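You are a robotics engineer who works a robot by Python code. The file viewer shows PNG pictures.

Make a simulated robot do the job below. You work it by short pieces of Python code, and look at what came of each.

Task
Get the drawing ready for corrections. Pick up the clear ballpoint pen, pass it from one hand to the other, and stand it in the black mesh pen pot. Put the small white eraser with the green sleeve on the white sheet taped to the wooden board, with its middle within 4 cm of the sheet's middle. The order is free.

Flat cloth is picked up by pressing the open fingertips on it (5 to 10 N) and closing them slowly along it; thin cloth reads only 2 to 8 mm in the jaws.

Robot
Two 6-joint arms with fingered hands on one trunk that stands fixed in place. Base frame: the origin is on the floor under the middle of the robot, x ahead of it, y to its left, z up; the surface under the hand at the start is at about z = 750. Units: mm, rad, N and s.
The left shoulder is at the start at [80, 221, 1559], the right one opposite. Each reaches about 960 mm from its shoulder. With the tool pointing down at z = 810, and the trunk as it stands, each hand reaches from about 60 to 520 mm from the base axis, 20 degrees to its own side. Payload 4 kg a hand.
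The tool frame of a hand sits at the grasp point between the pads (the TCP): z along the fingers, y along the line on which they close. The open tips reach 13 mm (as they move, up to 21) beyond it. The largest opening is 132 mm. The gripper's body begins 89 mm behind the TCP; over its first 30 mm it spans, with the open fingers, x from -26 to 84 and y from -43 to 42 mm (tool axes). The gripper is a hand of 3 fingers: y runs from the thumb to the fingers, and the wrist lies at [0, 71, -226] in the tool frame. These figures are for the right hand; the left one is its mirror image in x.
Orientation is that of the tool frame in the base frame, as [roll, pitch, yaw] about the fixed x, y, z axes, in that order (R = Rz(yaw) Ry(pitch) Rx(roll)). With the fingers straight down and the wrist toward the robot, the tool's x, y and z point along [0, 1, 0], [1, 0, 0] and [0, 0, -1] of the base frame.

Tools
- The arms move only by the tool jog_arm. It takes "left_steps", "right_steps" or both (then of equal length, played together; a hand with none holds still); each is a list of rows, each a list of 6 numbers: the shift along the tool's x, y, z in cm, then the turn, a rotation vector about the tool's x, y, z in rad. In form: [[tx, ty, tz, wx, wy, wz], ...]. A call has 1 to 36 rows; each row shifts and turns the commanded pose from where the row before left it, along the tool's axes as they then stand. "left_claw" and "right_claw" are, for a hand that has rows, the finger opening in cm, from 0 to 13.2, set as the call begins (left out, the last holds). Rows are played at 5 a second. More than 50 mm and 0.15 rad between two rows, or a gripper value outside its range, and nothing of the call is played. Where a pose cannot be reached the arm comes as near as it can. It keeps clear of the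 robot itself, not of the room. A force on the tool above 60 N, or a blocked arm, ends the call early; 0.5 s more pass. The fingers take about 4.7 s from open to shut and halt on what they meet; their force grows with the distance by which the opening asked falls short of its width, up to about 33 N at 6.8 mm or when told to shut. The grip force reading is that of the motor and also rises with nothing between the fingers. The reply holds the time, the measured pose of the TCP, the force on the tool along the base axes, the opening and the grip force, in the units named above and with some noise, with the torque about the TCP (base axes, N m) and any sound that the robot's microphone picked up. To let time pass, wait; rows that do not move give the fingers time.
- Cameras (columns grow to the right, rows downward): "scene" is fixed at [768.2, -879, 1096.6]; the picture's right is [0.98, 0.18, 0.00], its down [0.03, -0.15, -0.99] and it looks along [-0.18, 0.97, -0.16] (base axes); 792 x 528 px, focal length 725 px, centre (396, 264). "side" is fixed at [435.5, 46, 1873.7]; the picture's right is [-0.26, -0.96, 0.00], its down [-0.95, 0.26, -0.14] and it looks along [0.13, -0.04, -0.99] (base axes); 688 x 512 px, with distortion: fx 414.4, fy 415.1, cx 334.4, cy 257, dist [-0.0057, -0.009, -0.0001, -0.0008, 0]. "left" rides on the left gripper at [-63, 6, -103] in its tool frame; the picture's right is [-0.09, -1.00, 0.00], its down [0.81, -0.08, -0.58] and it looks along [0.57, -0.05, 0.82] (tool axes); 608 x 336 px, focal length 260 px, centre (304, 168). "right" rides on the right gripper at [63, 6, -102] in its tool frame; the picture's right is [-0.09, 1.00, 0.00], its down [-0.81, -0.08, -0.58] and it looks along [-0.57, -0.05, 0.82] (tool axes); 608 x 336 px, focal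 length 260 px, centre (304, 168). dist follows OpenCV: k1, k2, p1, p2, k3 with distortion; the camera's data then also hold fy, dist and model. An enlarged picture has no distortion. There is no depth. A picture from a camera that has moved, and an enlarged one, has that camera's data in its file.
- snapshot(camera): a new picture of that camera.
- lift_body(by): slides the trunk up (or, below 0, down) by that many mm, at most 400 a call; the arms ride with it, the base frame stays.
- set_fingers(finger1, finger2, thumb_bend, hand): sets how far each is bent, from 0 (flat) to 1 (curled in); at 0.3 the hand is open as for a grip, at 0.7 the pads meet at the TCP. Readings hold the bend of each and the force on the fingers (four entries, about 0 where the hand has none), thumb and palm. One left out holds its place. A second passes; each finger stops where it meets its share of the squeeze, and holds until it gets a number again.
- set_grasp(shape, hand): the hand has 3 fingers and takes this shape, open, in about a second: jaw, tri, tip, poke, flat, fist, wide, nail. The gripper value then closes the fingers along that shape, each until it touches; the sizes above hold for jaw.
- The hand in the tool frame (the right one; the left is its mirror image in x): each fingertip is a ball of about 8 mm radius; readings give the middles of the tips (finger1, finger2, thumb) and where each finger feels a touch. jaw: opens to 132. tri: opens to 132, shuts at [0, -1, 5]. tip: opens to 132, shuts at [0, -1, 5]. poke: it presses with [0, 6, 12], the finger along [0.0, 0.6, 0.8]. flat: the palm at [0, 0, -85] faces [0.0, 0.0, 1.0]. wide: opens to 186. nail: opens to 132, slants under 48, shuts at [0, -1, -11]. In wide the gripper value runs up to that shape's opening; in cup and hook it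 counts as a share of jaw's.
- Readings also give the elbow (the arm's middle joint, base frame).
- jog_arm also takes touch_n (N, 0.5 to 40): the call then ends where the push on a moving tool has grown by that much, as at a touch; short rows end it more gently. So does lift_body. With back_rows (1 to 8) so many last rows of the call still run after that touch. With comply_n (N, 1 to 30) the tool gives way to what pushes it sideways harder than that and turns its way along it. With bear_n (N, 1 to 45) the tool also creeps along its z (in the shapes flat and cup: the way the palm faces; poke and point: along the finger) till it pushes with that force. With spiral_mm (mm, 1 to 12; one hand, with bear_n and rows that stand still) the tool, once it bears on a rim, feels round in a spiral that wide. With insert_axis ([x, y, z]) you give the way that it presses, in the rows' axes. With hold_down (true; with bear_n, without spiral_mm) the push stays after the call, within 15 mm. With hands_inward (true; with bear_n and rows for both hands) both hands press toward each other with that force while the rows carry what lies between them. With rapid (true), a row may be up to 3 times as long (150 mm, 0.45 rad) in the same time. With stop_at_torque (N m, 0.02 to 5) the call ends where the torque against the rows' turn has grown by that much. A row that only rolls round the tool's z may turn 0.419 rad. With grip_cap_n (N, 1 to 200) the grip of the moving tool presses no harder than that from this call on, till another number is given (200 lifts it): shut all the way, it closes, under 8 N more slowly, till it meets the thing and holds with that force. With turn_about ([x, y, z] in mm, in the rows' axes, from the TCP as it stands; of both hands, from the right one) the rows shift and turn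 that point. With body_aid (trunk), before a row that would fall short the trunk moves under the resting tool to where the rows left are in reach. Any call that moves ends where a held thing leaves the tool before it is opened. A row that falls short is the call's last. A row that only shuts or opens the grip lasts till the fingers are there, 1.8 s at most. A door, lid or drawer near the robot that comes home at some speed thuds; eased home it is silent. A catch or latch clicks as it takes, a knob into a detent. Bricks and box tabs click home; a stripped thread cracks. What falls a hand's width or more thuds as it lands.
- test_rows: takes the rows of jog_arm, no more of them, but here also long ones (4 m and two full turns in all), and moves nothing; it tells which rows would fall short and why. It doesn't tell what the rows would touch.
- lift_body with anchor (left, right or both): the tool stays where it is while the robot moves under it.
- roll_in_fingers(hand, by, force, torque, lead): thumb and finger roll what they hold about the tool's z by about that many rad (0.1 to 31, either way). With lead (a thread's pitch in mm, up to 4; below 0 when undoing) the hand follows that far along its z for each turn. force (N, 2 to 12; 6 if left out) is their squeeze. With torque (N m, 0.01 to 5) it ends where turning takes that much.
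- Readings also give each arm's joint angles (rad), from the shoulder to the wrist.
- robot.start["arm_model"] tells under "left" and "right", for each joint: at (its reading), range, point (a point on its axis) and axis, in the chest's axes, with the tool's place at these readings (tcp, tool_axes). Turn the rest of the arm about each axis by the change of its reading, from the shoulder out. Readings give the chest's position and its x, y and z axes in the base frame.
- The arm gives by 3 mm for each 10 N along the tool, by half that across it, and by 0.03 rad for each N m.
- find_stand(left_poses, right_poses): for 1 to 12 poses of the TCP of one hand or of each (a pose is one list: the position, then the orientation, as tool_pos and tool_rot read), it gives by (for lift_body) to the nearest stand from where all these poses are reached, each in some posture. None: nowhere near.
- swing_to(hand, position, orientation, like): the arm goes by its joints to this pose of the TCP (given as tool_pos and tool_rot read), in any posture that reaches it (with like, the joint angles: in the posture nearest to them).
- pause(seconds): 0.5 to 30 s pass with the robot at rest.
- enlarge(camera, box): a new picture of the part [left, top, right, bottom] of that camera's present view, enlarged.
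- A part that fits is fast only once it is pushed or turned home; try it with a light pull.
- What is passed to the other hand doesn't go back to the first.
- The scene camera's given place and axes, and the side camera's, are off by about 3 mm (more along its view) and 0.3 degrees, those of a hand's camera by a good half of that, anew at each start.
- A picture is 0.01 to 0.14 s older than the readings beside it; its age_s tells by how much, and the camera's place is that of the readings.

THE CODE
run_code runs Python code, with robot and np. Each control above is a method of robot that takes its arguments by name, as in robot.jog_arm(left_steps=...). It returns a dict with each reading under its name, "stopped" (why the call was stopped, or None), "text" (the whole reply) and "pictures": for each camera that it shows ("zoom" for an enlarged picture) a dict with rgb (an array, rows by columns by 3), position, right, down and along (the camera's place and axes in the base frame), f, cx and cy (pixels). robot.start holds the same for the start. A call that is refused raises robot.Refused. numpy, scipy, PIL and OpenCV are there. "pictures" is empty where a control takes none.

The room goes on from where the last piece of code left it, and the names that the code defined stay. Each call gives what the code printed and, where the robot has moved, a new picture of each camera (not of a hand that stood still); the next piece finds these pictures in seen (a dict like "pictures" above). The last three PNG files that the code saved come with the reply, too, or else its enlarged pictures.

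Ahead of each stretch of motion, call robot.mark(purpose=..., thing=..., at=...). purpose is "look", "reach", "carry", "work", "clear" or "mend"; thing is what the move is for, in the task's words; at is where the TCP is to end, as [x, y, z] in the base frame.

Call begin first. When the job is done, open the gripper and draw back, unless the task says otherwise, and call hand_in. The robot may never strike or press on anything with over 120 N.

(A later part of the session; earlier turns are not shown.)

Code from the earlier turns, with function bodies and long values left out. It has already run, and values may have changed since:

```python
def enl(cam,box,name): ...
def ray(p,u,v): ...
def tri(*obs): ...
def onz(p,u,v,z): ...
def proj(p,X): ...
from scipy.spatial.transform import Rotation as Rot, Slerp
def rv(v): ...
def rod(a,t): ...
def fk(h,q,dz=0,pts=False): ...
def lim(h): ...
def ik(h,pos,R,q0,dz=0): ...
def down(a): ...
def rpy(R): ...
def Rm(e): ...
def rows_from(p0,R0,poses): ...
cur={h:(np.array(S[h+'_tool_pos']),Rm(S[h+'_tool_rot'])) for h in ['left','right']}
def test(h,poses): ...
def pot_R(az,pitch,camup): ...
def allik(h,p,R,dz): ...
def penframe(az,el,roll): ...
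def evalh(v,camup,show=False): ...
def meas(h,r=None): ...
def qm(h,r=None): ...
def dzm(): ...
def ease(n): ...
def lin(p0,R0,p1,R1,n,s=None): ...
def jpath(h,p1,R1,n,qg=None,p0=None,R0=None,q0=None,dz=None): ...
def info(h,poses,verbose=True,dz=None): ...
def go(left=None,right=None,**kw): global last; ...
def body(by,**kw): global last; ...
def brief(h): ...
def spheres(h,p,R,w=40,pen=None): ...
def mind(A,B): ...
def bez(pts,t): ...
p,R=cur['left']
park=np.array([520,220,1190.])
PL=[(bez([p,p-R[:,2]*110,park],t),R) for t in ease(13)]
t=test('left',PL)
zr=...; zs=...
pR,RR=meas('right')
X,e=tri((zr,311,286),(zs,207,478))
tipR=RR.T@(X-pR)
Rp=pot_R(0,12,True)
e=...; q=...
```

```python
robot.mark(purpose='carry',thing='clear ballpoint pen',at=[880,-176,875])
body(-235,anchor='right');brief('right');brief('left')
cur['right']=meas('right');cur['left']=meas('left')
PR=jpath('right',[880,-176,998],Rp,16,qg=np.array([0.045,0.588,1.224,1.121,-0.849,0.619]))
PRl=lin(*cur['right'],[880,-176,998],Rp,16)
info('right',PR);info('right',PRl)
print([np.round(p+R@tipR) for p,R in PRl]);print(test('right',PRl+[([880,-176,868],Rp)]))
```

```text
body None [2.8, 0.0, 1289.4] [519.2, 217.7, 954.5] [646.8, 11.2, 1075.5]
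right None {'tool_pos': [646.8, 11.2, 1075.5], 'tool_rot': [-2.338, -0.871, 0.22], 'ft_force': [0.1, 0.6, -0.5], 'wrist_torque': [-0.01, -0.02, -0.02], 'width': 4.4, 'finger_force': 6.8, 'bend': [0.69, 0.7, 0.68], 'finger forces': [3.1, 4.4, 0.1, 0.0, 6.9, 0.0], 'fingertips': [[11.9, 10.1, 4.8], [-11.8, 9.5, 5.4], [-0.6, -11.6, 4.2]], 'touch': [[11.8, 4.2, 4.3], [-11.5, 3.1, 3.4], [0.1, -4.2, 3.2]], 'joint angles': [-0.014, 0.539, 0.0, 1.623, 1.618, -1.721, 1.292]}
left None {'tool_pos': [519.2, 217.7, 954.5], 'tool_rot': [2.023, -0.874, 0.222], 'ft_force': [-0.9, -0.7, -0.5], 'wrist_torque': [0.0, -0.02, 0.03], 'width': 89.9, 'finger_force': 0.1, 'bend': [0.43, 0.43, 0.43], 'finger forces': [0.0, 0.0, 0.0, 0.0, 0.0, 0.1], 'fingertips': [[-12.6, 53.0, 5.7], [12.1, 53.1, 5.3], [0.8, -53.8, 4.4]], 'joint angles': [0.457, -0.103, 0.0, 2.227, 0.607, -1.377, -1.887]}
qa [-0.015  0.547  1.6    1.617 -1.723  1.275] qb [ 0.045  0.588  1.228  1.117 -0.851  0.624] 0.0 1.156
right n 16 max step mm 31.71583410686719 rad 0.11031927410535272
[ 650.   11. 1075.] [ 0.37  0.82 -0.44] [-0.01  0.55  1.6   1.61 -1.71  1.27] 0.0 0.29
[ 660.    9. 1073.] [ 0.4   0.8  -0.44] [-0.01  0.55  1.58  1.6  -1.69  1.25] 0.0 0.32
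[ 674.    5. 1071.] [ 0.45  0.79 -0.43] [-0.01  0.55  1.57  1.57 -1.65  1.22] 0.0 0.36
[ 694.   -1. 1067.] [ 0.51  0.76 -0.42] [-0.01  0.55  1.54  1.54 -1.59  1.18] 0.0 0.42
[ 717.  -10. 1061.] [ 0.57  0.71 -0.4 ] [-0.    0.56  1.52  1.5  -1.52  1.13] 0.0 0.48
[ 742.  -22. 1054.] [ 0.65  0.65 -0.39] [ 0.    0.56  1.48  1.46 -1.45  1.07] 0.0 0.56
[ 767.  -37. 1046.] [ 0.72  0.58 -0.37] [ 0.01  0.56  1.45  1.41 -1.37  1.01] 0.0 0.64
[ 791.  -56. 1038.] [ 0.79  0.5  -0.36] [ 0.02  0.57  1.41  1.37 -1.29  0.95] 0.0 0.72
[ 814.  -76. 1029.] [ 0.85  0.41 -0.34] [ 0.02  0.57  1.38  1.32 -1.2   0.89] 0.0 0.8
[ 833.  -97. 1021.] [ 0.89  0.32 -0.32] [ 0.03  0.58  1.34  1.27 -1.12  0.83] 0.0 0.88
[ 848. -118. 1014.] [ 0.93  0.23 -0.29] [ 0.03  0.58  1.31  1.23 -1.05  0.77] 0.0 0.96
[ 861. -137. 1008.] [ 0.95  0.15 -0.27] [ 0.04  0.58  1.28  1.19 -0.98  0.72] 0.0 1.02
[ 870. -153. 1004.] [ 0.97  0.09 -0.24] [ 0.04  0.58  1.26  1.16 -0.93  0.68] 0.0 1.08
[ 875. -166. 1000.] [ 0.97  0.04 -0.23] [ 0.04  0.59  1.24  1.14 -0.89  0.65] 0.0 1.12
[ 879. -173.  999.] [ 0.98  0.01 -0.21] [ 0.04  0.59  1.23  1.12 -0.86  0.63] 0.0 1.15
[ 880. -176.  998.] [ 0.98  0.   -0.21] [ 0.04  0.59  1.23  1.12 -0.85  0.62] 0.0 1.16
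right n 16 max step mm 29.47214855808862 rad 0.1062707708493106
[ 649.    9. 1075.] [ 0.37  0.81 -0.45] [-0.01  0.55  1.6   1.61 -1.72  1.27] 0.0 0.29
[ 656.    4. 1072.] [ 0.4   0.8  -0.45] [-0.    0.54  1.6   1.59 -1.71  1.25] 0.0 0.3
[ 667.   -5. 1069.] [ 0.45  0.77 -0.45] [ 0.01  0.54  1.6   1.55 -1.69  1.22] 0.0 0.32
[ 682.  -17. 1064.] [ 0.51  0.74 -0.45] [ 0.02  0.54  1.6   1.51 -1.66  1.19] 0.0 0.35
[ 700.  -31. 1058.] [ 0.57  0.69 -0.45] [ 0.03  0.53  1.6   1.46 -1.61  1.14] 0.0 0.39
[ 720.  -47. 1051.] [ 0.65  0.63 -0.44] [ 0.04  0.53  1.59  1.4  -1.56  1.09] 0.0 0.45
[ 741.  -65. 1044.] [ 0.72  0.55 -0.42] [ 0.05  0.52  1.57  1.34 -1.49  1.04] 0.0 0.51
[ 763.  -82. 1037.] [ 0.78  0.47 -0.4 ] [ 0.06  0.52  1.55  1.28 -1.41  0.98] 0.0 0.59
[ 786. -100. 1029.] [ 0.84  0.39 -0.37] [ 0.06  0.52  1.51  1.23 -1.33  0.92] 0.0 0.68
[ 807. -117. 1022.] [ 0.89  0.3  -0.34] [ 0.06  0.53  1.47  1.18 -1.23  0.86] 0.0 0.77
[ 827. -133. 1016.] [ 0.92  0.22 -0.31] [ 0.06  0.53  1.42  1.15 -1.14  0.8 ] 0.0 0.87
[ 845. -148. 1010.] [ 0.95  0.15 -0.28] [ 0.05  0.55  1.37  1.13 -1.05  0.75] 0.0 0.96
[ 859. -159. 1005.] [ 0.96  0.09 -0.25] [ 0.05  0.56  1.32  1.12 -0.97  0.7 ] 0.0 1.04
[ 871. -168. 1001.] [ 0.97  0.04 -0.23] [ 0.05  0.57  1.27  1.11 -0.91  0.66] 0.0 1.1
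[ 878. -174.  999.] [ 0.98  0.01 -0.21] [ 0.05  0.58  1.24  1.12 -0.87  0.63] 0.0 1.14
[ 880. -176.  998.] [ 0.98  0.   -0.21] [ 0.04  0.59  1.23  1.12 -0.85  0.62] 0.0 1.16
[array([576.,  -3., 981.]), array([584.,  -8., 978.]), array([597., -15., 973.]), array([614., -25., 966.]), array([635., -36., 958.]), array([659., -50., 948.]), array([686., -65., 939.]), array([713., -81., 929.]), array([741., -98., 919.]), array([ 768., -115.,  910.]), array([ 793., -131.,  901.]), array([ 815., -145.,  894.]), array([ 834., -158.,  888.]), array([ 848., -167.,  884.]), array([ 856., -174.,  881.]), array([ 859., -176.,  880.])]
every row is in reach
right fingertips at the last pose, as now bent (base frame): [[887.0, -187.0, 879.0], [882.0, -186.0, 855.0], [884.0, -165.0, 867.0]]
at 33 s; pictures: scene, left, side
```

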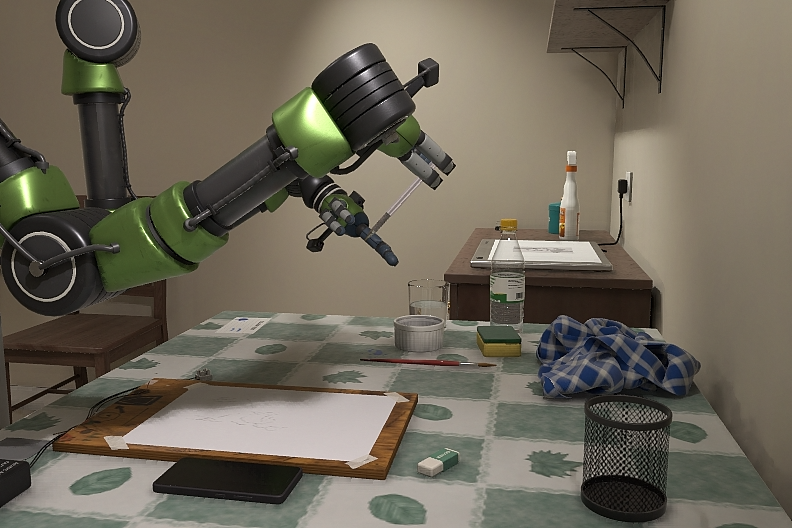

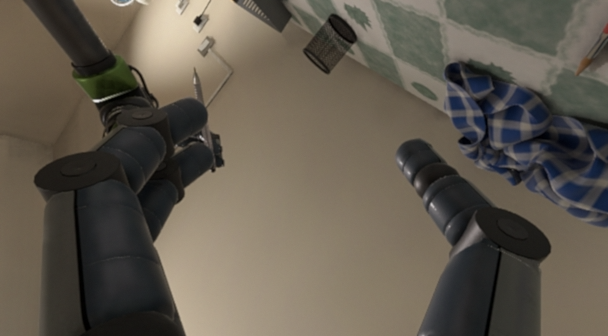

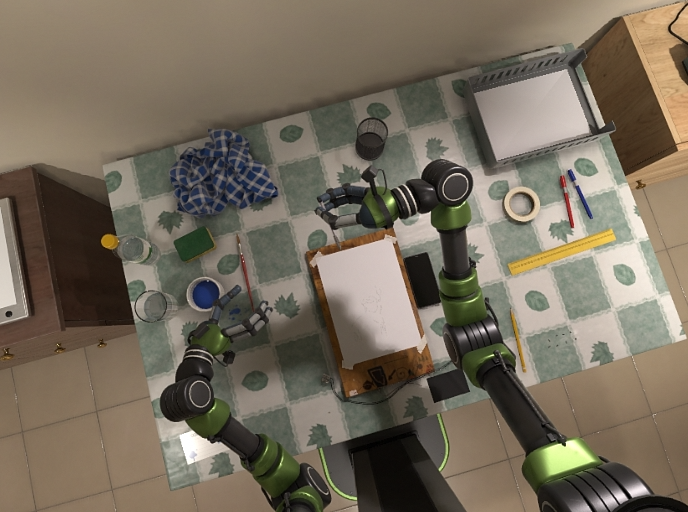

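```python
go(right=PRl)
zs=enl('scene',[520,220,720,528],'zs')
zt=enl('side',[335,80,415,175],'zt')
pR,RR=meas('right');X=pR+RR@tipR;print(X,proj(zs,X),proj(zt,X))
```

```text
stopped: None
time: 36.6
left_tool_pos: [521.1, 217.6, 952.6]
left_tool_rot: [2.023, -0.874, 0.222]
left_ft_force: [0.5, -0.2, 1.0]
left_wrist_torque: [0.0, 0.0, -0.03]
left_width: 89.9
left_finger_force: 0.1
left_shape: nail
left_bend: [0.43, 0.43, 0.43]
left_finger forces: [0.0, 0.0, 0.1, 0.1, 0.0, 0.0]
left_fingertips: [[-12.6, 53.0, 5.7], [12.1, 53.1, 5.3], [0.8, -53.8, 4.4]]
left_joint angles: [0.457, -0.105, 0.0, 2.225, 0.609, -1.375, -1.887]
left_elbow: [79.1, 219.2, 910.9]
right_tool_pos: [879.4, -176.7, 997.1]
right_tool_rot: [-3.13, -1.357, -0.013]
right_ft_force: [0.2, -0.7, -0.3]
right_wrist_torque: [-0.01, 0.0, -0.02]
right_width: 4.1
right_finger_force: 7.0
right_shape: jaw
right_bend: [0.69, 0.69, 0.68]
right_finger forces: [3.1, 3.4, 0.1, 0.1, 6.3, 0.0]
right_fingertips: [[12.4, 9.2, 5.8], [-11.8, 9.5, 5.4], [-0.6, -11.6, 4.2]]
right_touch: [[12.1, 4.5, 3.3], [-11.1, 3.2, 4.2], [0.4, -5.1, 3.5]]
right_joint angles: [0.047, 0.578, 0.0, 1.257, 1.103, -0.859, 0.648]
right_elbow: [314.3, -229.7, 994.5]
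right joints allow a turn about the tool's z of: [1.222, -4.538]
trunk travel left (down, up): [-541.0, 299.0]
chest position: [2.9, -0.2, 1289.4]
chest axes: [[1.0, 0.0, -0.0025], [0.0, 1.0, -0.0002], [0.0025, 0.0002, 1.0]]
zs {'position': array([ 768.2, -879. , 1096.6]), 'right': array([0.984, 0.181, 0.   ]), 'down': array([ 0.028, -0.153, -0.988]), 'along': array([-0.178,  0.972, -0.155]), 'f': 1243.4, 'cx': 113.1, 'cy': 75.4, 'age_s': 0.114, 'rgb': (528, 792, 3)}
zt {'position': array([ 435.5,   46. , 1873.7]), 'right': array([-0.264, -0.964,  0.   ]), 'down': array([-0.955,  0.262, -0.14 ]), 'along': array([ 0.135, -0.037, -0.99 ]), 'f': 2219.8, 'cx': 125.9, 'cy': 948.2, 'age_s': 0.112, 'rgb': (510, 688, 3)}
[ 858.332 -176.059  879.668] [495.857 269.451] [342.395 265.169]
at 37 s; pictures: scene, right, side, zs.png, zt.png
```

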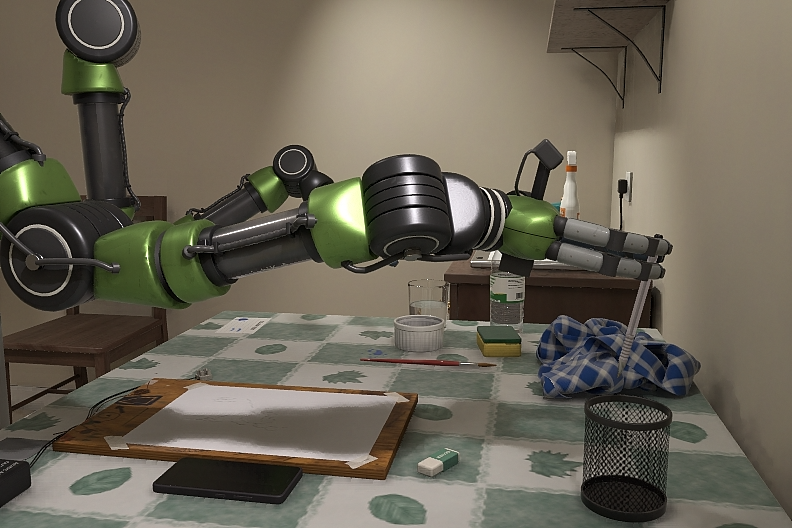

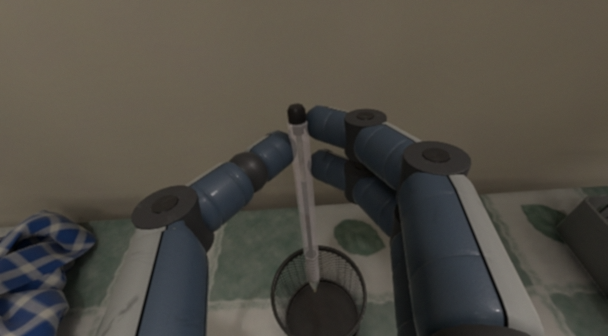

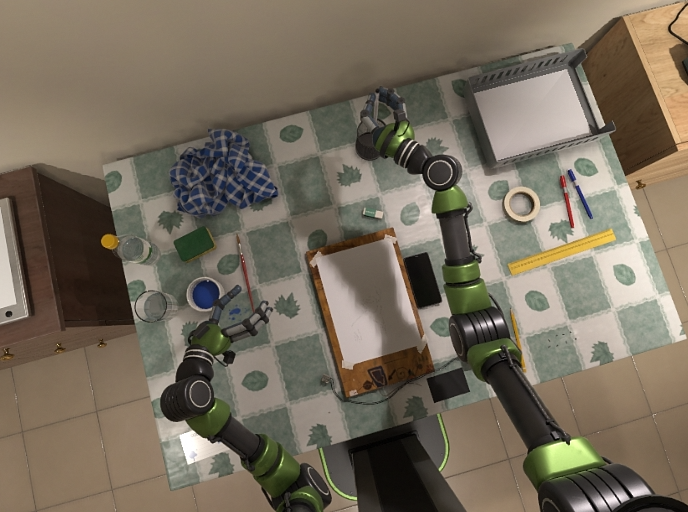

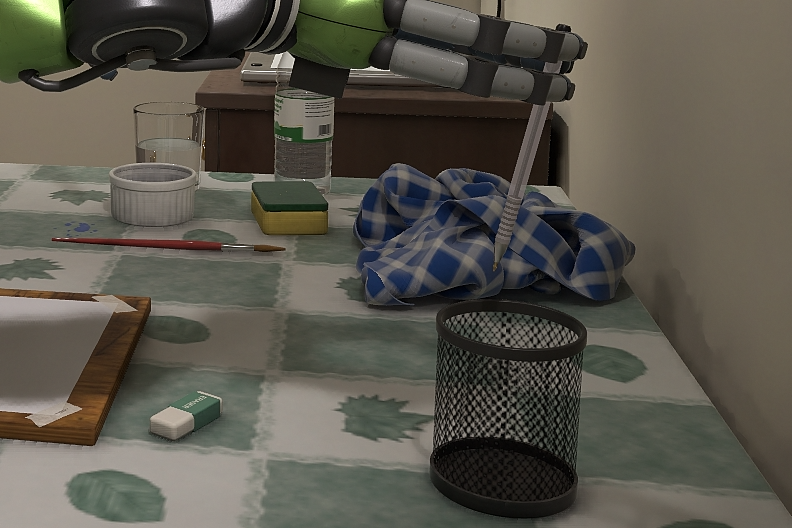

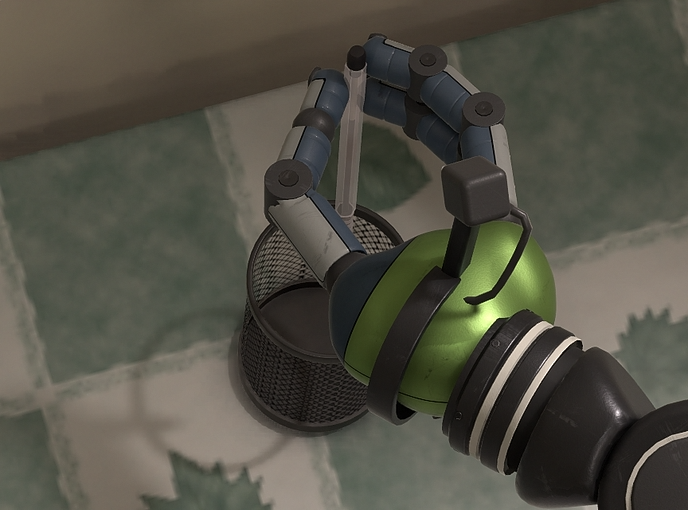

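```python
a=onz(seen['right'],271,295,847);b=onz(seen['right'],366,295,847);c=onz(seen['right'],318,247,847);print(a,b,c)
p,R=cur['right']
go(right=lin(p,R,p+[0,0,-110],R,9))
p,R=cur['right'];dzz=meas('right')[0][2]-872
go(right=lin(p,R,p+[0,0,-dzz],R,5,s=[.27,.52,.72,.87,1]),touch_n=1.5)
zs=enl('scene',[530,330,720,528],'zs')
zt=enl('side',[335,95,415,175],'zt')
```

```text
[ 863.893 -133.24   847.   ] [ 860.138 -213.392  847.   ] [ 904.933 -175.941  847.   ]
stopped: None
time: 38.8
left_tool_pos: [521.1, 217.6, 952.6]
left_tool_rot: [2.023, -0.874, 0.222]
left_ft_force: [-0.5, -0.8, 0.1]
left_wrist_torque: [0.02, -0.01, 0.01]
left_width: 89.9
left_finger_force: 0.0
left_shape: nail
left_bend: [0.43, 0.43, 0.43]
left_finger forces: [0.0, 0.0, 0.0, 0.0, 0.0, 0.0]
left_fingertips: [[-12.6, 53.0, 5.7], [12.1, 53.1, 5.3], [0.8, -53.8, 4.4]]
left_joint angles: [0.457, -0.105, 0.0, 2.225, 0.609, -1.375, -1.887]
left_elbow: [79.1, 219.2, 910.9]
right_tool_pos: [881.2, -177.3, 887.1]
right_tool_rot: [-3.13, -1.357, -0.013]
right_ft_force: [-0.7, -1.0, 0.2]
right_wrist_torque: [-0.03, -0.04, 0.04]
right_width: 4.1
right_finger_force: 7.2
right_shape: jaw
right_bend: [0.69, 0.69, 0.68]
right_finger forces: [3.1, 3.4, 0.0, 0.1, 6.2, 0.0]
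right_fingertips: [[12.4, 9.2, 5.8], [-11.8, 9.5, 5.4], [-0.6, -11.6, 4.2]]
right_touch: [[12.4, 3.7, 4.2], [-11.4, 3.1, 4.2], [0.3, -4.5, 2.7]]
right_joint angles: [0.047, 0.585, 0.0, 0.918, 1.408, -0.754, 0.209]
right_elbow: [320.5, -229.7, 1000.7]
right joints allow a turn about the tool's z of: [1.222, -4.538]
trunk travel left (down, up): [-541.0, 299.0]
chest position: [3.0, -0.2, 1289.4]
chest axes: [[1.0, 0.0, -0.0025], [0.0, 1.0, -0.0001], [0.0025, 0.0001, 1.0]]
stopped: stopped in row 5 (right hand): the force on the tool changed by as much as was asked; the commanded pose now lies on the row's line, as far along as the tool got
time: 40.6
left_tool_pos: [521.1, 217.6, 952.5]
left_tool_rot: [2.023, -0.874, 0.222]
left_ft_force: [-0.6, -0.6, 0.1]
left_wrist_torque: [-0.03, 0.01, 0.0]
left_width: 89.9
left_finger_force: 0.1
left_shape: nail
left_bend: [0.43, 0.43, 0.43]
left_finger forces: [0.0, 0.0, 0.1, 0.0, 0.0, 0.0]
left_fingertips: [[-12.6, 53.0, 5.7], [12.1, 53.1, 5.3], [0.8, -53.8, 4.4]]
left_joint angles: [0.457, -0.105, 0.0, 2.225, 0.609, -1.375, -1.887]
left_elbow: [79.1, 219.2, 910.9]
right_tool_pos: [879.6, -176.5, 875.5]
right_tool_rot: [-3.13, -1.357, -0.013]
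right_ft_force: [-0.6, 0.0, 0.8]
right_wrist_torque: [0.02, 0.01, 0.02]
right_width: 4.1
right_finger_force: 6.9
right_shape: jaw
right_bend: [0.69, 0.69, 0.68]
right_finger forces: [3.2, 3.4, 0.0, 0.1, 6.3, 0.0]
right_fingertips: [[12.4, 9.2, 5.8], [-11.8, 9.5, 5.4], [-0.6, -11.6, 4.2]]
right_touch: [[12.0, 4.6, 3.4], [-11.0, 2.6, 4.2], [0.0, -4.7, 2.3]]
right_joint angles: [0.045, 0.593, 0.0, 0.867, 1.454, -0.749, 0.148]
right_elbow: [318.6, -232.5, 999.0]
right joints allow a turn about the tool's z of: [1.047, -4.363]
trunk travel left (down, up): [-541.0, 299.0]
chest position: [2.9, -0.2, 1289.4]
chest axes: [[1.0, 0.0, -0.0024], [0.0, 1.0, -0.0002], [0.0024, 0.0002, 1.0]]
stopped in row 5 (right hand): the force on the tool changed by as much as was asked; the commanded pose now lies on the row's line, as far along as the tool got
zs {'position': array([ 768.2, -879. , 1096.6]), 'right': array([0.984, 0.181, 0.   ]), 'down': array([ 0.028, -0.153, -0.988]), 'along': array([-0.178,  0.972, -0.155]), 'f': 1934.2, 'cx': -214.7, 'cy': -176.0, 'age_s': 0.125, 'rgb': (528, 792, 3)}
zt {'position': array([ 435.5,   46. , 1873.7]), 'right': array([-0.264, -0.964,  0.   ]), 'down': array([-0.955,  0.262, -0.14 ]), 'along': array([ 0.135, -0.037, -0.99 ]), 'f': 2635.5, 'cx': 85.1, 'cy': 1030.4, 'age_s': 0.123, 'rgb': (510, 688, 3)}
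at 41 s; pictures: scene, right, side, zs.png, zt.png
```

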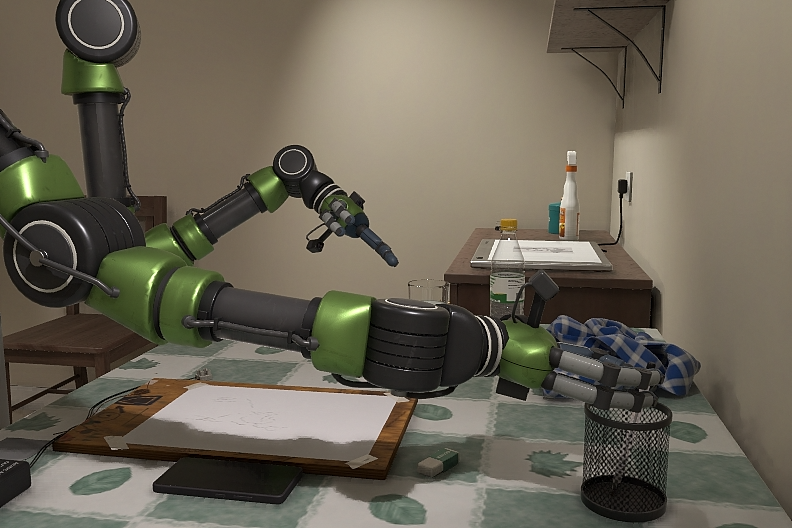

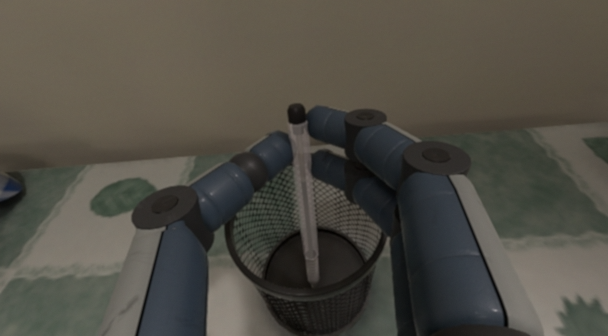

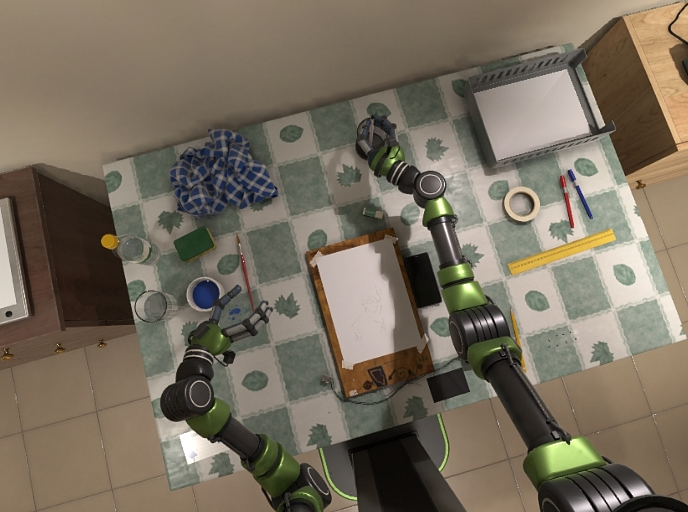

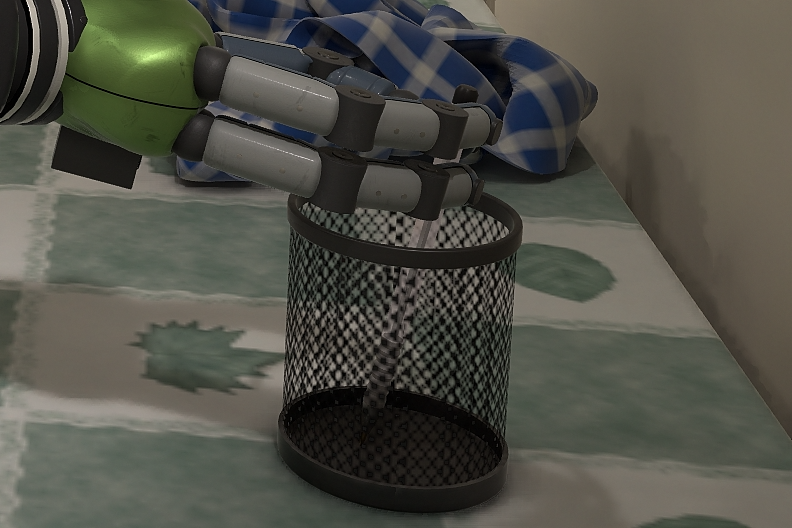

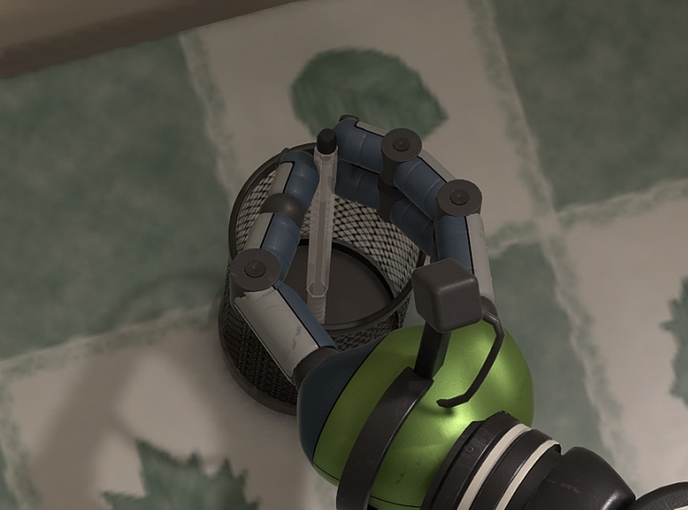

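```python
robot.mark(purpose='clear',thing='clear ballpoint pen',at=[880,-176,876])
last=robot.jog_arm(right_steps=[[0]*6],right_claw=3.4);print(last['text'])
zs=enl('scene',[530,330,720,528],'zs')
zt=enl('side',[335,95,415,175],'zt')
```

```text
time: 41.9
left_tool_pos: [521.1, 217.6, 952.6]
left_tool_rot: [2.023, -0.874, 0.222]
left_ft_force: [0.6, -0.7, 0.3]
left_mean force: [-0.08, -0.17, -0.05]
left_wrist_torque: [0.0, 0.0, -0.01]
left_width: 89.9
left_finger_force: 0.0
left_shape: nail
left_bend: [0.43, 0.43, 0.43]
left_finger forces: [0.0, 0.0, 0.0, 0.1, 0.0, 0.1]
left_fingertips: [[-12.6, 53.0, 5.7], [12.1, 53.1, 5.3], [0.8, -53.8, 4.4]]
left_joint angles: [0.457, -0.105, 0.0, 2.225, 0.609, -1.375, -1.887]
left_elbow: [79.1, 219.2, 910.9]
right_tool_pos: [879.5, -176.5, 875.2]
right_tool_rot: [-3.13, -1.357, -0.013]
right_ft_force: [-0.5, 0.1, 0.9]
right_mean force: [-0.05, 0.04, 0.31]
right_wrist_torque: [-0.01, 0.01, 0.0]
right_width: 32.5
right_finger_force: 0.1
right_shape: jaw
right_bend: [0.6, 0.6, 0.6]
right_finger forces: [0.0, 0.0, 0.1, 0.0, 0.0, 0.1]
right_fingertips: [[12.0, 24.8, 5.1], [-10.9, 25.3, 5.0], [0.4, -25.9, 3.8]]
right_joint angles: [0.045, 0.592, 0.0, 0.869, 1.454, -0.749, 0.148]
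right_elbow: [318.6, -232.5, 999.0]
right joints allow a turn about the tool's z of: [1.047, -4.363]
trunk travel left (down, up): [-541.0, 299.0]
chest position: [3.0, -0.2, 1289.4]
chest axes: [[1.0, 0.0, -0.0025], [0.0, 1.0, -0.0001], [0.0025, 0.0001, 1.0]]
zs {'position': array([ 768.2, -879. , 1096.6]), 'right': array([0.984, 0.181, 0.   ]), 'down': array([ 0.028, -0.153, -0.988]), 'along': array([-0.178,  0.972, -0.155]), 'f': 1934.2, 'cx': -214.7, 'cy': -176.0, 'age_s': 0.111, 'rgb': (528, 792, 3)}
zt {'position': array([ 435.5,   46. , 1873.7]), 'right': array([-0.264, -0.964,  0.   ]), 'down': array([-0.955,  0.262, -0.14 ]), 'along': array([ 0.135, -0.037, -0.99 ]), 'f': 2635.5, 'cx': 85.1, 'cy': 1030.4, 'age_s': 0.109, 'rgb': (510, 688, 3)}
at 42 s; pictures: scene, right, side, zs.png, zt.png
```

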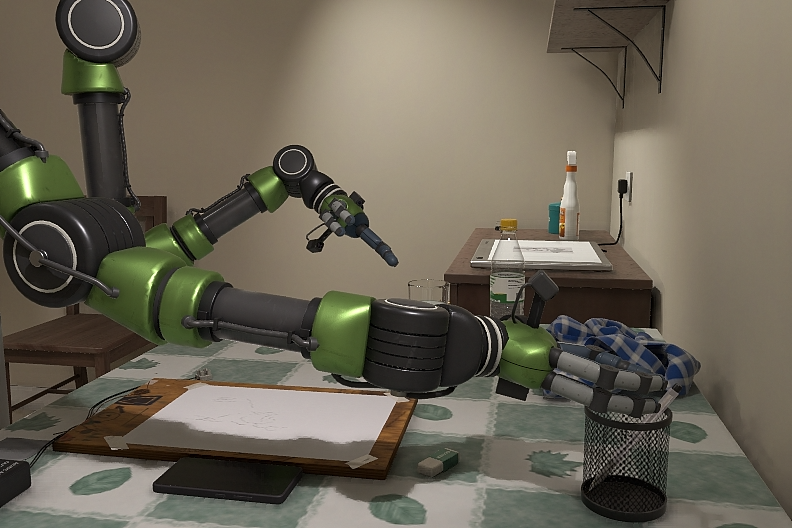

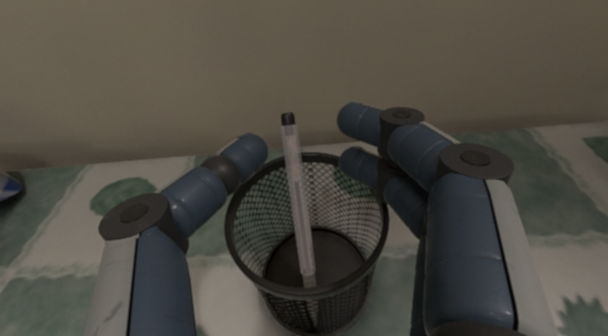

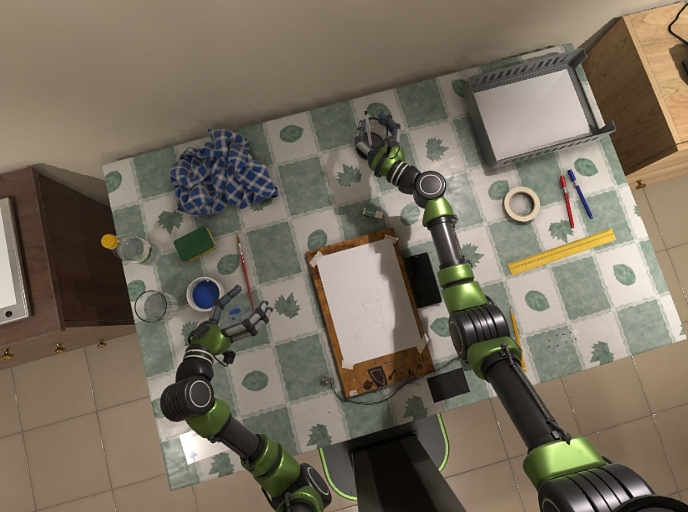

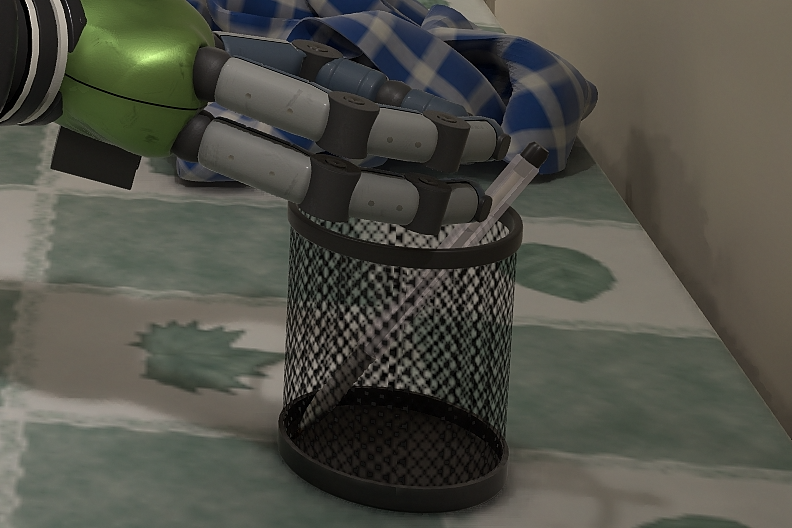

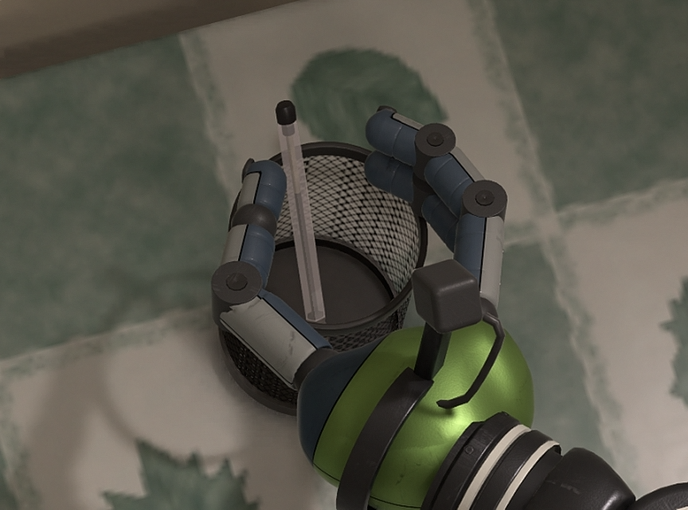

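```python
cur['right']=meas('right');p,R=cur['right']
pb=p+np.array([-110,0,70])
qb=ik('right',pb,R,qm('right'),dzm())[0];print(qb)
Re=down(242.3)
def potd(p,R,w=36):
    d=[]
    for c,r in spheres('right',p,R,w=w):
        dr=max(0,np.hypot(c[0]-866,c[1]+176)-42);dzz=max(0,c[2]-848);d.append(np.hypot(dr,dzz)-r)
    return round(min(d))
for nm,qg,Rg in [('flip',[-0.228,0.5,1.41,2.696,1.367,0.684],Re),('noflip',[-0.228,0.5,1.41,-.446,-1.368,-2.457],Re),('length',[-0.05,0.546,1.335,0.587,-1.491,2.18],down(-27.7))]:
    print(nm)
    PP=jpath('right',[676,-130,835],Rg,14,qg=np.array(qg),p0=pb,R0=R,q0=qb)
    rr=np.array(rows_from(pb,R,PP));print('len',np.linalg.norm(rr[:,:3],axis=1).sum()*10,'rot',np.linalg.norm(rr[:,3:],axis=1).sum())
    for a,b in PP: print(np.round(a),np.round(b[:,2],2),potd(a,b))
```

```text
[ 0.056  0.254  1.593  1.098 -0.874  0.66 ]
flip
qa [ 0.056  0.254  1.593  1.098 -0.874  0.66 ] qb [-0.227  0.503  1.418  2.7    1.374  0.675] 0.0 0.163
len 414.50027371971646 rot 2.623840571566135
[ 773. -177.  951.] [ 0.98 -0.01 -0.2 ] 92
[ 781. -180.  968.] [ 0.99 -0.05 -0.16] 103
[ 791. -188.  991.] [ 0.99 -0.11 -0.11] 120
[ 801. -203. 1012.] [ 0.98 -0.2  -0.09] 137
[ 809. -223. 1024.] [ 0.95 -0.3  -0.12] 145
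[ 812. -244. 1019.] [ 0.89 -0.39 -0.22] 141
[ 809. -257.  995.] [ 0.81 -0.45 -0.38] 121
[ 799. -256.  959.] [ 0.7  -0.44 -0.56] 93
[ 780. -240.  918.] [ 0.56 -0.37 -0.74] 70
[ 755. -212.  882.] [ 0.41 -0.27 -0.87] 59
[ 726. -181.  857.] [ 0.25 -0.16 -0.95] 64
[ 701. -154.  843.] [ 0.12 -0.07 -0.99] 86
[ 683. -136.  837.] [ 0.03 -0.02 -1.  ] 96
[ 676. -130.  835.] [ 0.  0. -1.] 101
noflip
qa [ 0.056  0.254  1.593  1.098 -0.874  0.66 ] qb [-0.227  0.503  1.417 -0.442 -1.374 -2.467] 0.0 0.535
len 360.9399238616205 rot 4.18319278118298
[ 771. -175.  947.] [ 0.98 -0.   -0.19] 90
[ 775. -169.  954.] [ 0.99  0.01 -0.12] 97
[ 780. -155.  963.] [ 1.    0.06 -0.03] 104
[ 782. -133.  972.] [0.98 0.17 0.07] 110
[ 780. -101.  973.] [0.93 0.34 0.12] 116
[772. -66. 961.] [0.84 0.54 0.06] 117
[758. -39. 935.] [ 0.7   0.71 -0.1 ] 114
[740. -27. 901.] [ 0.54  0.77 -0.34] 110
[722. -34. 868.] [ 0.38  0.71 -0.6 ] 105
[705. -56. 844.] [ 0.24  0.55 -0.8 ] 102
[692. -83. 833.] [ 0.13  0.35 -0.93] 99
[ 683. -108.  831.] [ 0.06  0.17 -0.98] 99
[ 678. -124.  834.] [ 0.01  0.04 -1.  ] 100
[ 676. -130.  835.] [ 0.  0. -1.] 101
length
qa [ 0.056  0.254  1.593  1.098 -0.874  0.66 ] qb [-0.05   0.549  1.341  0.588 -1.501  2.18 ] 0.0 0.506
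len 178.94632156496326 rot 1.479404748617042
[ 770. -175.  943.] [ 0.97  0.   -0.23] 85
[ 770. -170.  935.] [ 0.96  0.02 -0.28] 77
[ 771. -163.  924.] [ 0.94  0.04 -0.35] 66
[ 769. -155.  909.] [ 0.89  0.06 -0.45] 54
[ 765. -147.  893.] [ 0.83  0.07 -0.56] 45
[ 758. -140.  876.] [ 0.74  0.08 -0.67] 45
[ 747. -135.  861.] [ 0.63  0.08 -0.77] 55
[ 734. -132.  849.] [ 0.51  0.07 -0.86] 71
[ 720. -130.  840.] [ 0.38  0.05 -0.92] 87
[ 706. -130.  836.] [ 0.26  0.04 -0.97] 104
[ 694. -130.  834.] [ 0.15  0.02 -0.99] 103
[ 684. -130.  834.] [ 0.07  0.01 -1.  ] 102
[ 678. -130.  835.] [ 0.02  0.   -1.  ] 102
[ 676. -130.  835.] [ 0.  0. -1.] 103
at 42 s; pictures: none, as the robot has not moved
```

```python
Re=down(-27.7);pe=np.array([676,-130,815.])
p,R=cur['right'];w=Rot.from_matrix(R.T@Re).as_rotvec()
n=20;PR=[]
for t in ease(n):
    s=t**1.25
    PR.append((bez([p,p+[-45,0,70],pe+[15,-3,130],pe],t),R@rv(w*s)))
info('right',PR);print([potd(a,b,60) for a,b in PR]);print(test('right',PR+[(pe-[0,0,55],Re)]))
```

```text
right n 20 max step mm 20.877604562569832 rad 0.11800597991165192
[ 879. -176.  877.] [ 0.98 -0.   -0.21] [ 0.05  0.6   0.85  1.46 -0.75  0.15] 0.0 0.81
[ 876. -176.  881.] [ 0.97 -0.   -0.23] [ 0.04  0.59  0.9   1.41 -0.75  0.21] 0.0 0.86
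[ 871. -176.  887.] [ 0.97 -0.01 -0.25] [ 0.04  0.56  0.97  1.34 -0.75  0.32] 0.0 0.93
[ 863. -175.  894.] [ 0.96 -0.02 -0.28] [ 0.04  0.53  1.06  1.24 -0.77  0.46] 0.0 1.03
[ 853. -174.  902.] [ 0.94 -0.03 -0.33] [ 0.03  0.5   1.16  1.13 -0.79  0.64] 0.0 1.13
[ 840. -171.  910.] [ 0.92 -0.04 -0.39] [ 0.02  0.48  1.27  1.01 -0.83  0.83] 0.0 1.17
[ 824. -168.  916.] [ 0.88 -0.05 -0.46] [ 0.01  0.45  1.37  0.89 -0.89  1.02] 0.0 1.11
[ 806. -164.  920.] [ 0.84 -0.07 -0.54] [-0.    0.44  1.46  0.79 -0.97  1.21] 0.0 1.04
[ 787. -159.  922.] [ 0.78 -0.08 -0.62] [-0.02  0.43  1.53  0.7  -1.05  1.38] 0.0 0.96
[ 766. -154.  920.] [ 0.71 -0.08 -0.7 ] [-0.03  0.42  1.58  0.64 -1.14  1.54] 0.0 0.87
[ 747. -149.  915.] [ 0.62 -0.09 -0.78] [-0.04  0.42  1.62  0.6  -1.22  1.67] 0.0 0.78
[ 729. -144.  906.] [ 0.53 -0.08 -0.84] [-0.05  0.43  1.63  0.57 -1.3   1.79] 0.0 0.71
[ 713. -140.  894.] [ 0.43 -0.08 -0.9 ] [-0.06  0.44  1.61  0.55 -1.36  1.89] 0.0 0.65
[ 701. -137.  881.] [ 0.34 -0.06 -0.94] [-0.06  0.45  1.58  0.55 -1.41  1.97] 0.0 0.6
[ 691. -134.  865.] [ 0.25 -0.05 -0.97] [-0.06  0.47  1.53  0.56 -1.44  2.04] 0.0 0.57
[ 684. -132.  850.] [ 0.16 -0.04 -0.99] [-0.06  0.49  1.47  0.56 -1.45  2.09] 0.0 0.55
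[ 680. -131.  836.] [ 0.1  -0.02 -1.  ] [-0.06  0.5   1.41  0.57 -1.46  2.12] 0.0 0.55
[ 677. -130.  825.] [ 0.04 -0.01 -1.  ] [-0.05  0.52  1.35  0.58 -1.46  2.14] 0.0 0.55
[ 676. -130.  818.] [ 0.01 -0.   -1.  ] [-0.05  0.53  1.31  0.59 -1.46  2.15] 0.0 0.55
[ 676. -130.  815.] [-0. -0. -1.] [-0.05  0.54  1.3   0.59 -1.46  2.15] 0.0 0.55
[5, 9, 15, 22, 29, 36, 42, 49, 58, 69, 81, 93, 105, 116, 123, 125, 111, 100, 92, 90]
every row is in reach
right fingertips at the last pose, as now bent (base frame): [[676.0, -159.0, 754.0], [654.0, -148.0, 754.0], [689.0, -108.0, 755.0]]
at 42 s; pictures: scene, side
```

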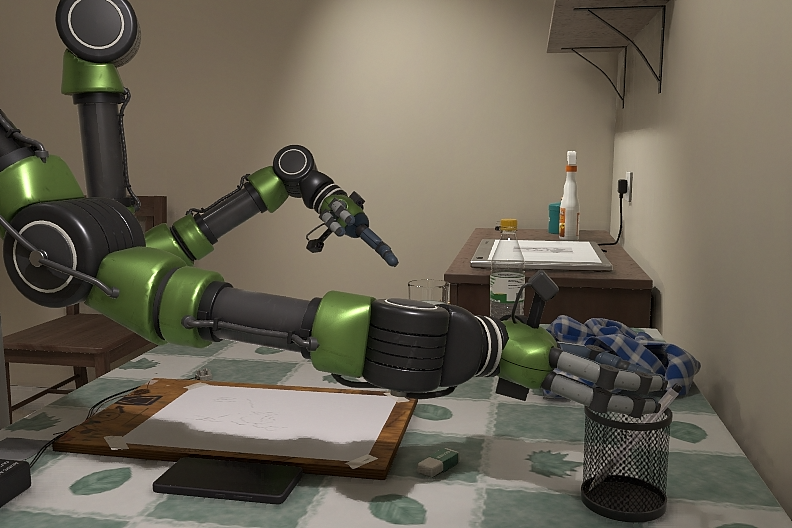

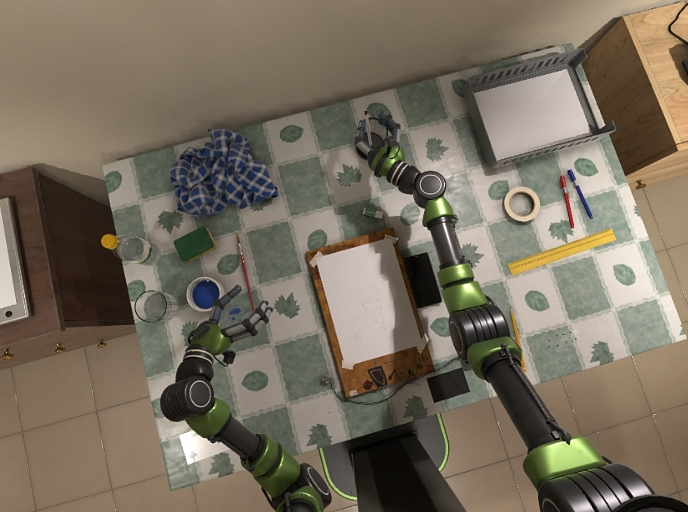

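```python
robot.mark(purpose='reach',thing='small white eraser with the green sleeve',at=[676,-130,764])
go(right=PR,right_claw=7.2)
zr=enl('right',[220,50,390,160],'zr')
zs=enl('scene',[370,380,520,500],'zs')
```

```text
stopped: None
time: 46.3
left_tool_pos: [521.1, 217.7, 952.6]
left_tool_rot: [2.023, -0.874, 0.222]
left_ft_force: [-0.3, 1.4, -0.5]
left_wrist_torque: [0.03, 0.0, 0.0]
left_width: 89.9
left_finger_force: 0.0
left_shape: nail
left_bend: [0.43, 0.43, 0.43]
left_finger forces: [0.0, 0.1, 0.0, 0.0, 0.0, 0.1]
left_fingertips: [[-12.6, 53.0, 5.7], [12.1, 53.1, 5.3], [0.8, -53.8, 4.4]]
left_joint angles: [0.457, -0.105, 0.0, 2.225, 0.609, -1.375, -1.887]
left_elbow: [79.1, 219.2, 910.9]
right_tool_pos: [674.7, -129.9, 812.3]
right_tool_rot: [3.138, -0.005, -0.483]
right_ft_force: [0.4, 0.6, 0.5]
right_wrist_torque: [0.03, -0.01, -0.03]
right_width: 71.4
right_finger_force: 0.1
right_shape: jaw
right_bend: [0.48, 0.48, 0.49]
right_finger forces: [0.0, 0.1, 0.1, 0.0, 0.1, 0.0]
right_fingertips: [[12.5, 43.5, 6.3], [-11.5, 44.0, 5.1], [-0.2, -44.5, 4.1]]
right_joint angles: [-0.052, 0.525, 0.0, 1.323, 0.585, -1.461, 2.154]
right_elbow: [301.0, -207.0, 979.5]
right joints allow a turn about the tool's z of: [0.698, -1.047]
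trunk travel left (down, up): [-541.0, 299.0]
chest position: [2.8, 0.0, 1289.4]
chest axes: [[1.0, 0.0, -0.0024], [0.0, 1.0, -0.0003], [0.0024, 0.0003, 1.0]]
zr {'position': array([ 729. , -163. ,  914.5]), 'right': array([-0.544, -0.839,  0.003]), 'down': array([-0.689,  0.449,  0.569]), 'along': array([-0.479,  0.308, -0.822]), 'f': 793.2, 'cx': 300.9, 'cy': 360.4, 'age_s': 0.128, 'rgb': (336, 608, 3)}
zs {'position': array([ 768.2, -879. , 1096.6]), 'right': array([0.984, 0.181, 0.   ]), 'down': array([ 0.028, -0.153, -0.988]), 'along': array([-0.178,  0.972, -0.155]), 'f': 3191.5, 'cx': 180.4, 'cy': -510.4, 'age_s': 0.132, 'rgb': (528, 792, 3)}
at 46 s; pictures: scene, right, side, zr.png, zs.png
```

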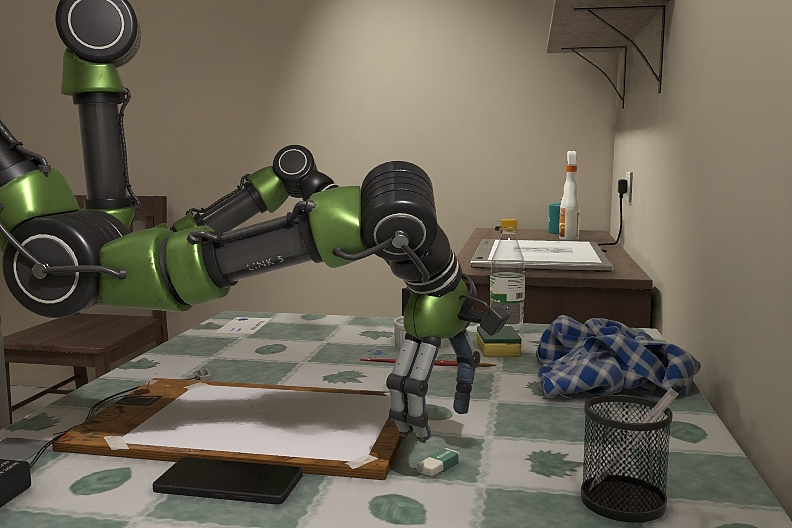

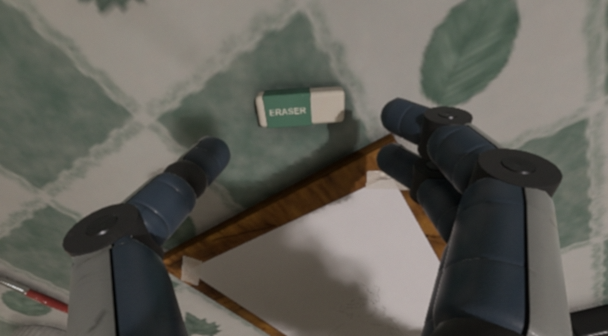

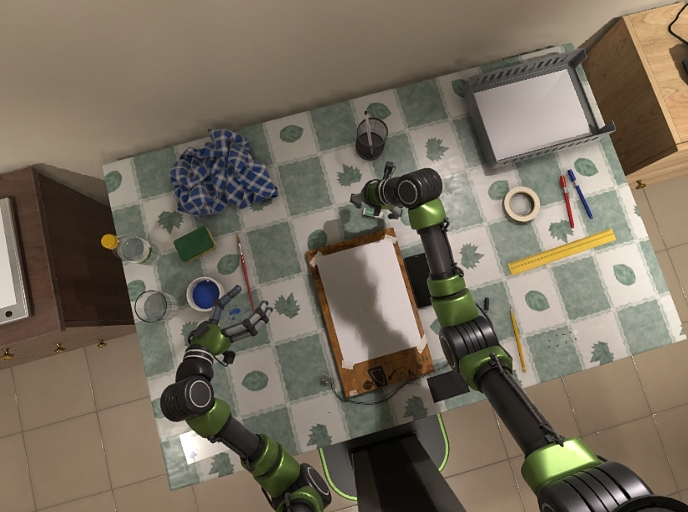

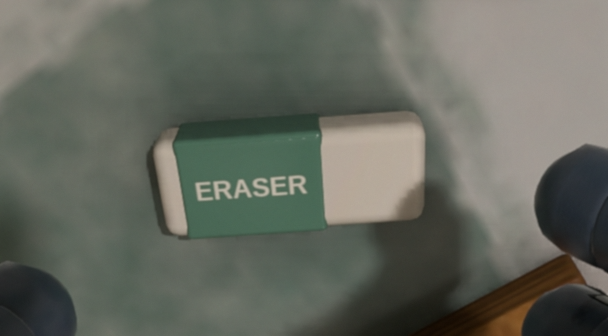

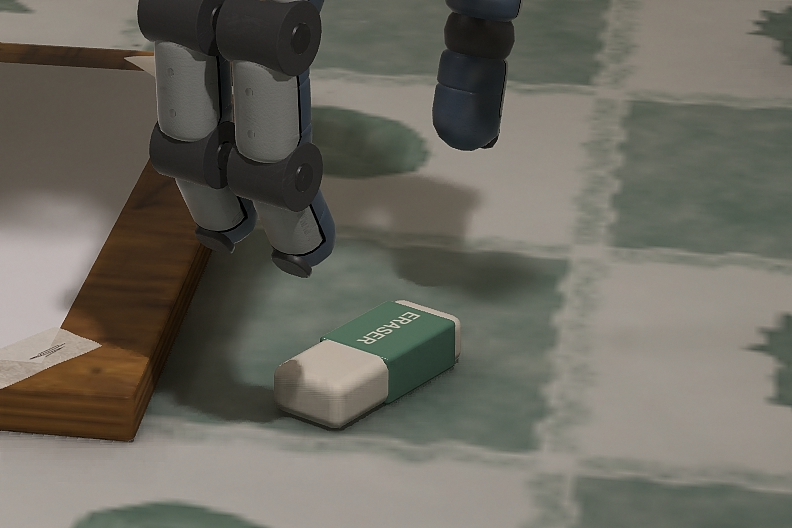

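```python
pR,RR=meas('right')
C=[]
for a,b in [((321,134),(386,361)),((326,228),(321,338)),((174,143),(454,319)),((188,238),(391,300))]:
    X,e=tri((zr,*a),(zs,*b));Y=onz(zr,*a,762.5);C.append(Y);print(X,e,RR.T@(X-pR),Y,RR.T@(Y-pR))
for a in [(158,188),(425,172)]:
    Y=onz(zr,*a,760);print(Y,RR.T@(Y-pR))
for a in [(179,123),(318,115)]:
    Y=onz(zr,*a,750.5);print('bottom',Y,RR.T@(Y-pR))
for t in last['right_fingertips']: print(proj(seen['right'],pR+RR@t),proj(zs,pR+RR@t))
print(RR)
```

```text
[ 683.475 -138.587  762.352] [0.2, 0.2] [11.556  3.439 50.019] [ 683.291 -138.596  762.5  ] [11.398  3.532 49.871]
[ 666.067 -128.919  762.729] [0.1, 0.1] [-8.349  2.963 49.54 ] [ 665.836 -128.85   762.5  ] [-8.587  3.008 49.769]
[ 697.897 -113.962  763.831] [0.1, 0.1] [ 12.899 -25.063  48.444] [ 697.476 -113.519  762.5  ] [ 12.314 -25.264  49.772]
[ 680.443 -103.693  763.347] [0.4, 0.4] [ -7.33  -26.052  48.823] [ 679.743 -103.297  762.5  ] [ -8.138 -26.08   49.667]
[ 691.284 -104.07   760.   ] [  2.429 -30.765  52.203]
[ 664.341 -151.756  760.   ] [ 0.715 23.979 52.391]
bottom [ 697.778 -113.128  750.5  ] [ 12.339 -25.794  61.77 ]
bottom [ 683.404 -138.277  750.5  ] [11.29   3.154 61.869]
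[401.716 116.401] [293.114 241.232]
[397.568 162.329] [210.642 213.495]
[215.77  158.294] [454.227 118.621]
[[ 0.886 -0.464  0.003]
 [-0.464 -0.886 -0.006]
 [ 0.005  0.004 -1.   ]]
at 46 s; pictures: none, as the robot has not moved
```

```python
p,R=cur['right']
Rt=down(-29.0)@RR.T@R
off=p-pR
tg=np.array([677.7,-128.3,775])+off*[1,1,0.5]
go(right=[(bez([p,[tg[0],tg[1],p[2]-15],tg],t),r) for t,(_,r) in zip(ease(5),lin(p,R,tg,Rt,5))])
zr=enl('right',[205,80,405,210],'zr')
```

```text
stopped: None
time: 47.7
left_tool_pos: [521.1, 217.7, 952.6]
left_tool_rot: [2.023, -0.874, 0.222]
left_ft_force: [-0.1, 0.1, -0.1]
left_wrist_torque: [0.03, -0.02, -0.01]
left_width: 89.9
left_finger_force: 0.0
left_shape: nail
left_bend: [0.43, 0.43, 0.43]
left_finger forces: [0.0, 0.0, 0.0, 0.0, 0.0, 0.1]
left_fingertips: [[-12.6, 53.0, 5.7], [12.1, 53.1, 5.3], [0.8, -53.8, 4.4]]
left_joint angles: [0.457, -0.105, 0.0, 2.225, 0.609, -1.375, -1.887]
left_elbow: [79.1, 219.2, 910.9]
right_tool_pos: [679.4, -128.5, 775.9]
right_tool_rot: [3.141, 0.002, -0.502]
right_ft_force: [-0.3, -1.2, -0.5]
right_wrist_torque: [-0.01, -0.04, -0.01]
right_width: 71.4
right_finger_force: 0.1
right_shape: jaw
right_bend: [0.48, 0.48, 0.49]
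right_finger forces: [0.1, 0.0, 0.0, 0.1, 0.0, 0.1]
right_fingertips: [[12.5, 43.5, 6.3], [-11.5, 44.0, 5.1], [-0.2, -44.5, 4.1]]
right_joint angles: [-0.052, 0.522, 0.0, 1.218, 0.593, -1.363, 2.115]
right_elbow: [296.9, -206.0, 983.6]
right joints allow a turn about the tool's z of: [0.698, -1.571]
trunk travel left (down, up): [-541.0, 299.0]
chest position: [2.8, 0.0, 1289.4]
chest axes: [[1.0, 0.0, -0.0024], [0.0, 1.0, -0.0003], [0.0024, 0.0003, 1.0]]
zr {'position': array([ 731.5, -164.2,  876.5]), 'right': array([-0.562, -0.827, -0.   ]), 'down': array([-0.676,  0.459,  0.576]), 'along': array([-0.476,  0.324, -0.818]), 'f': 671.2, 'cx': 301.4, 'cy': 227.4, 'age_s': 0.13, 'rgb': (336, 608, 3)}
at 48 s; pictures: scene, right, side, zr.png
```

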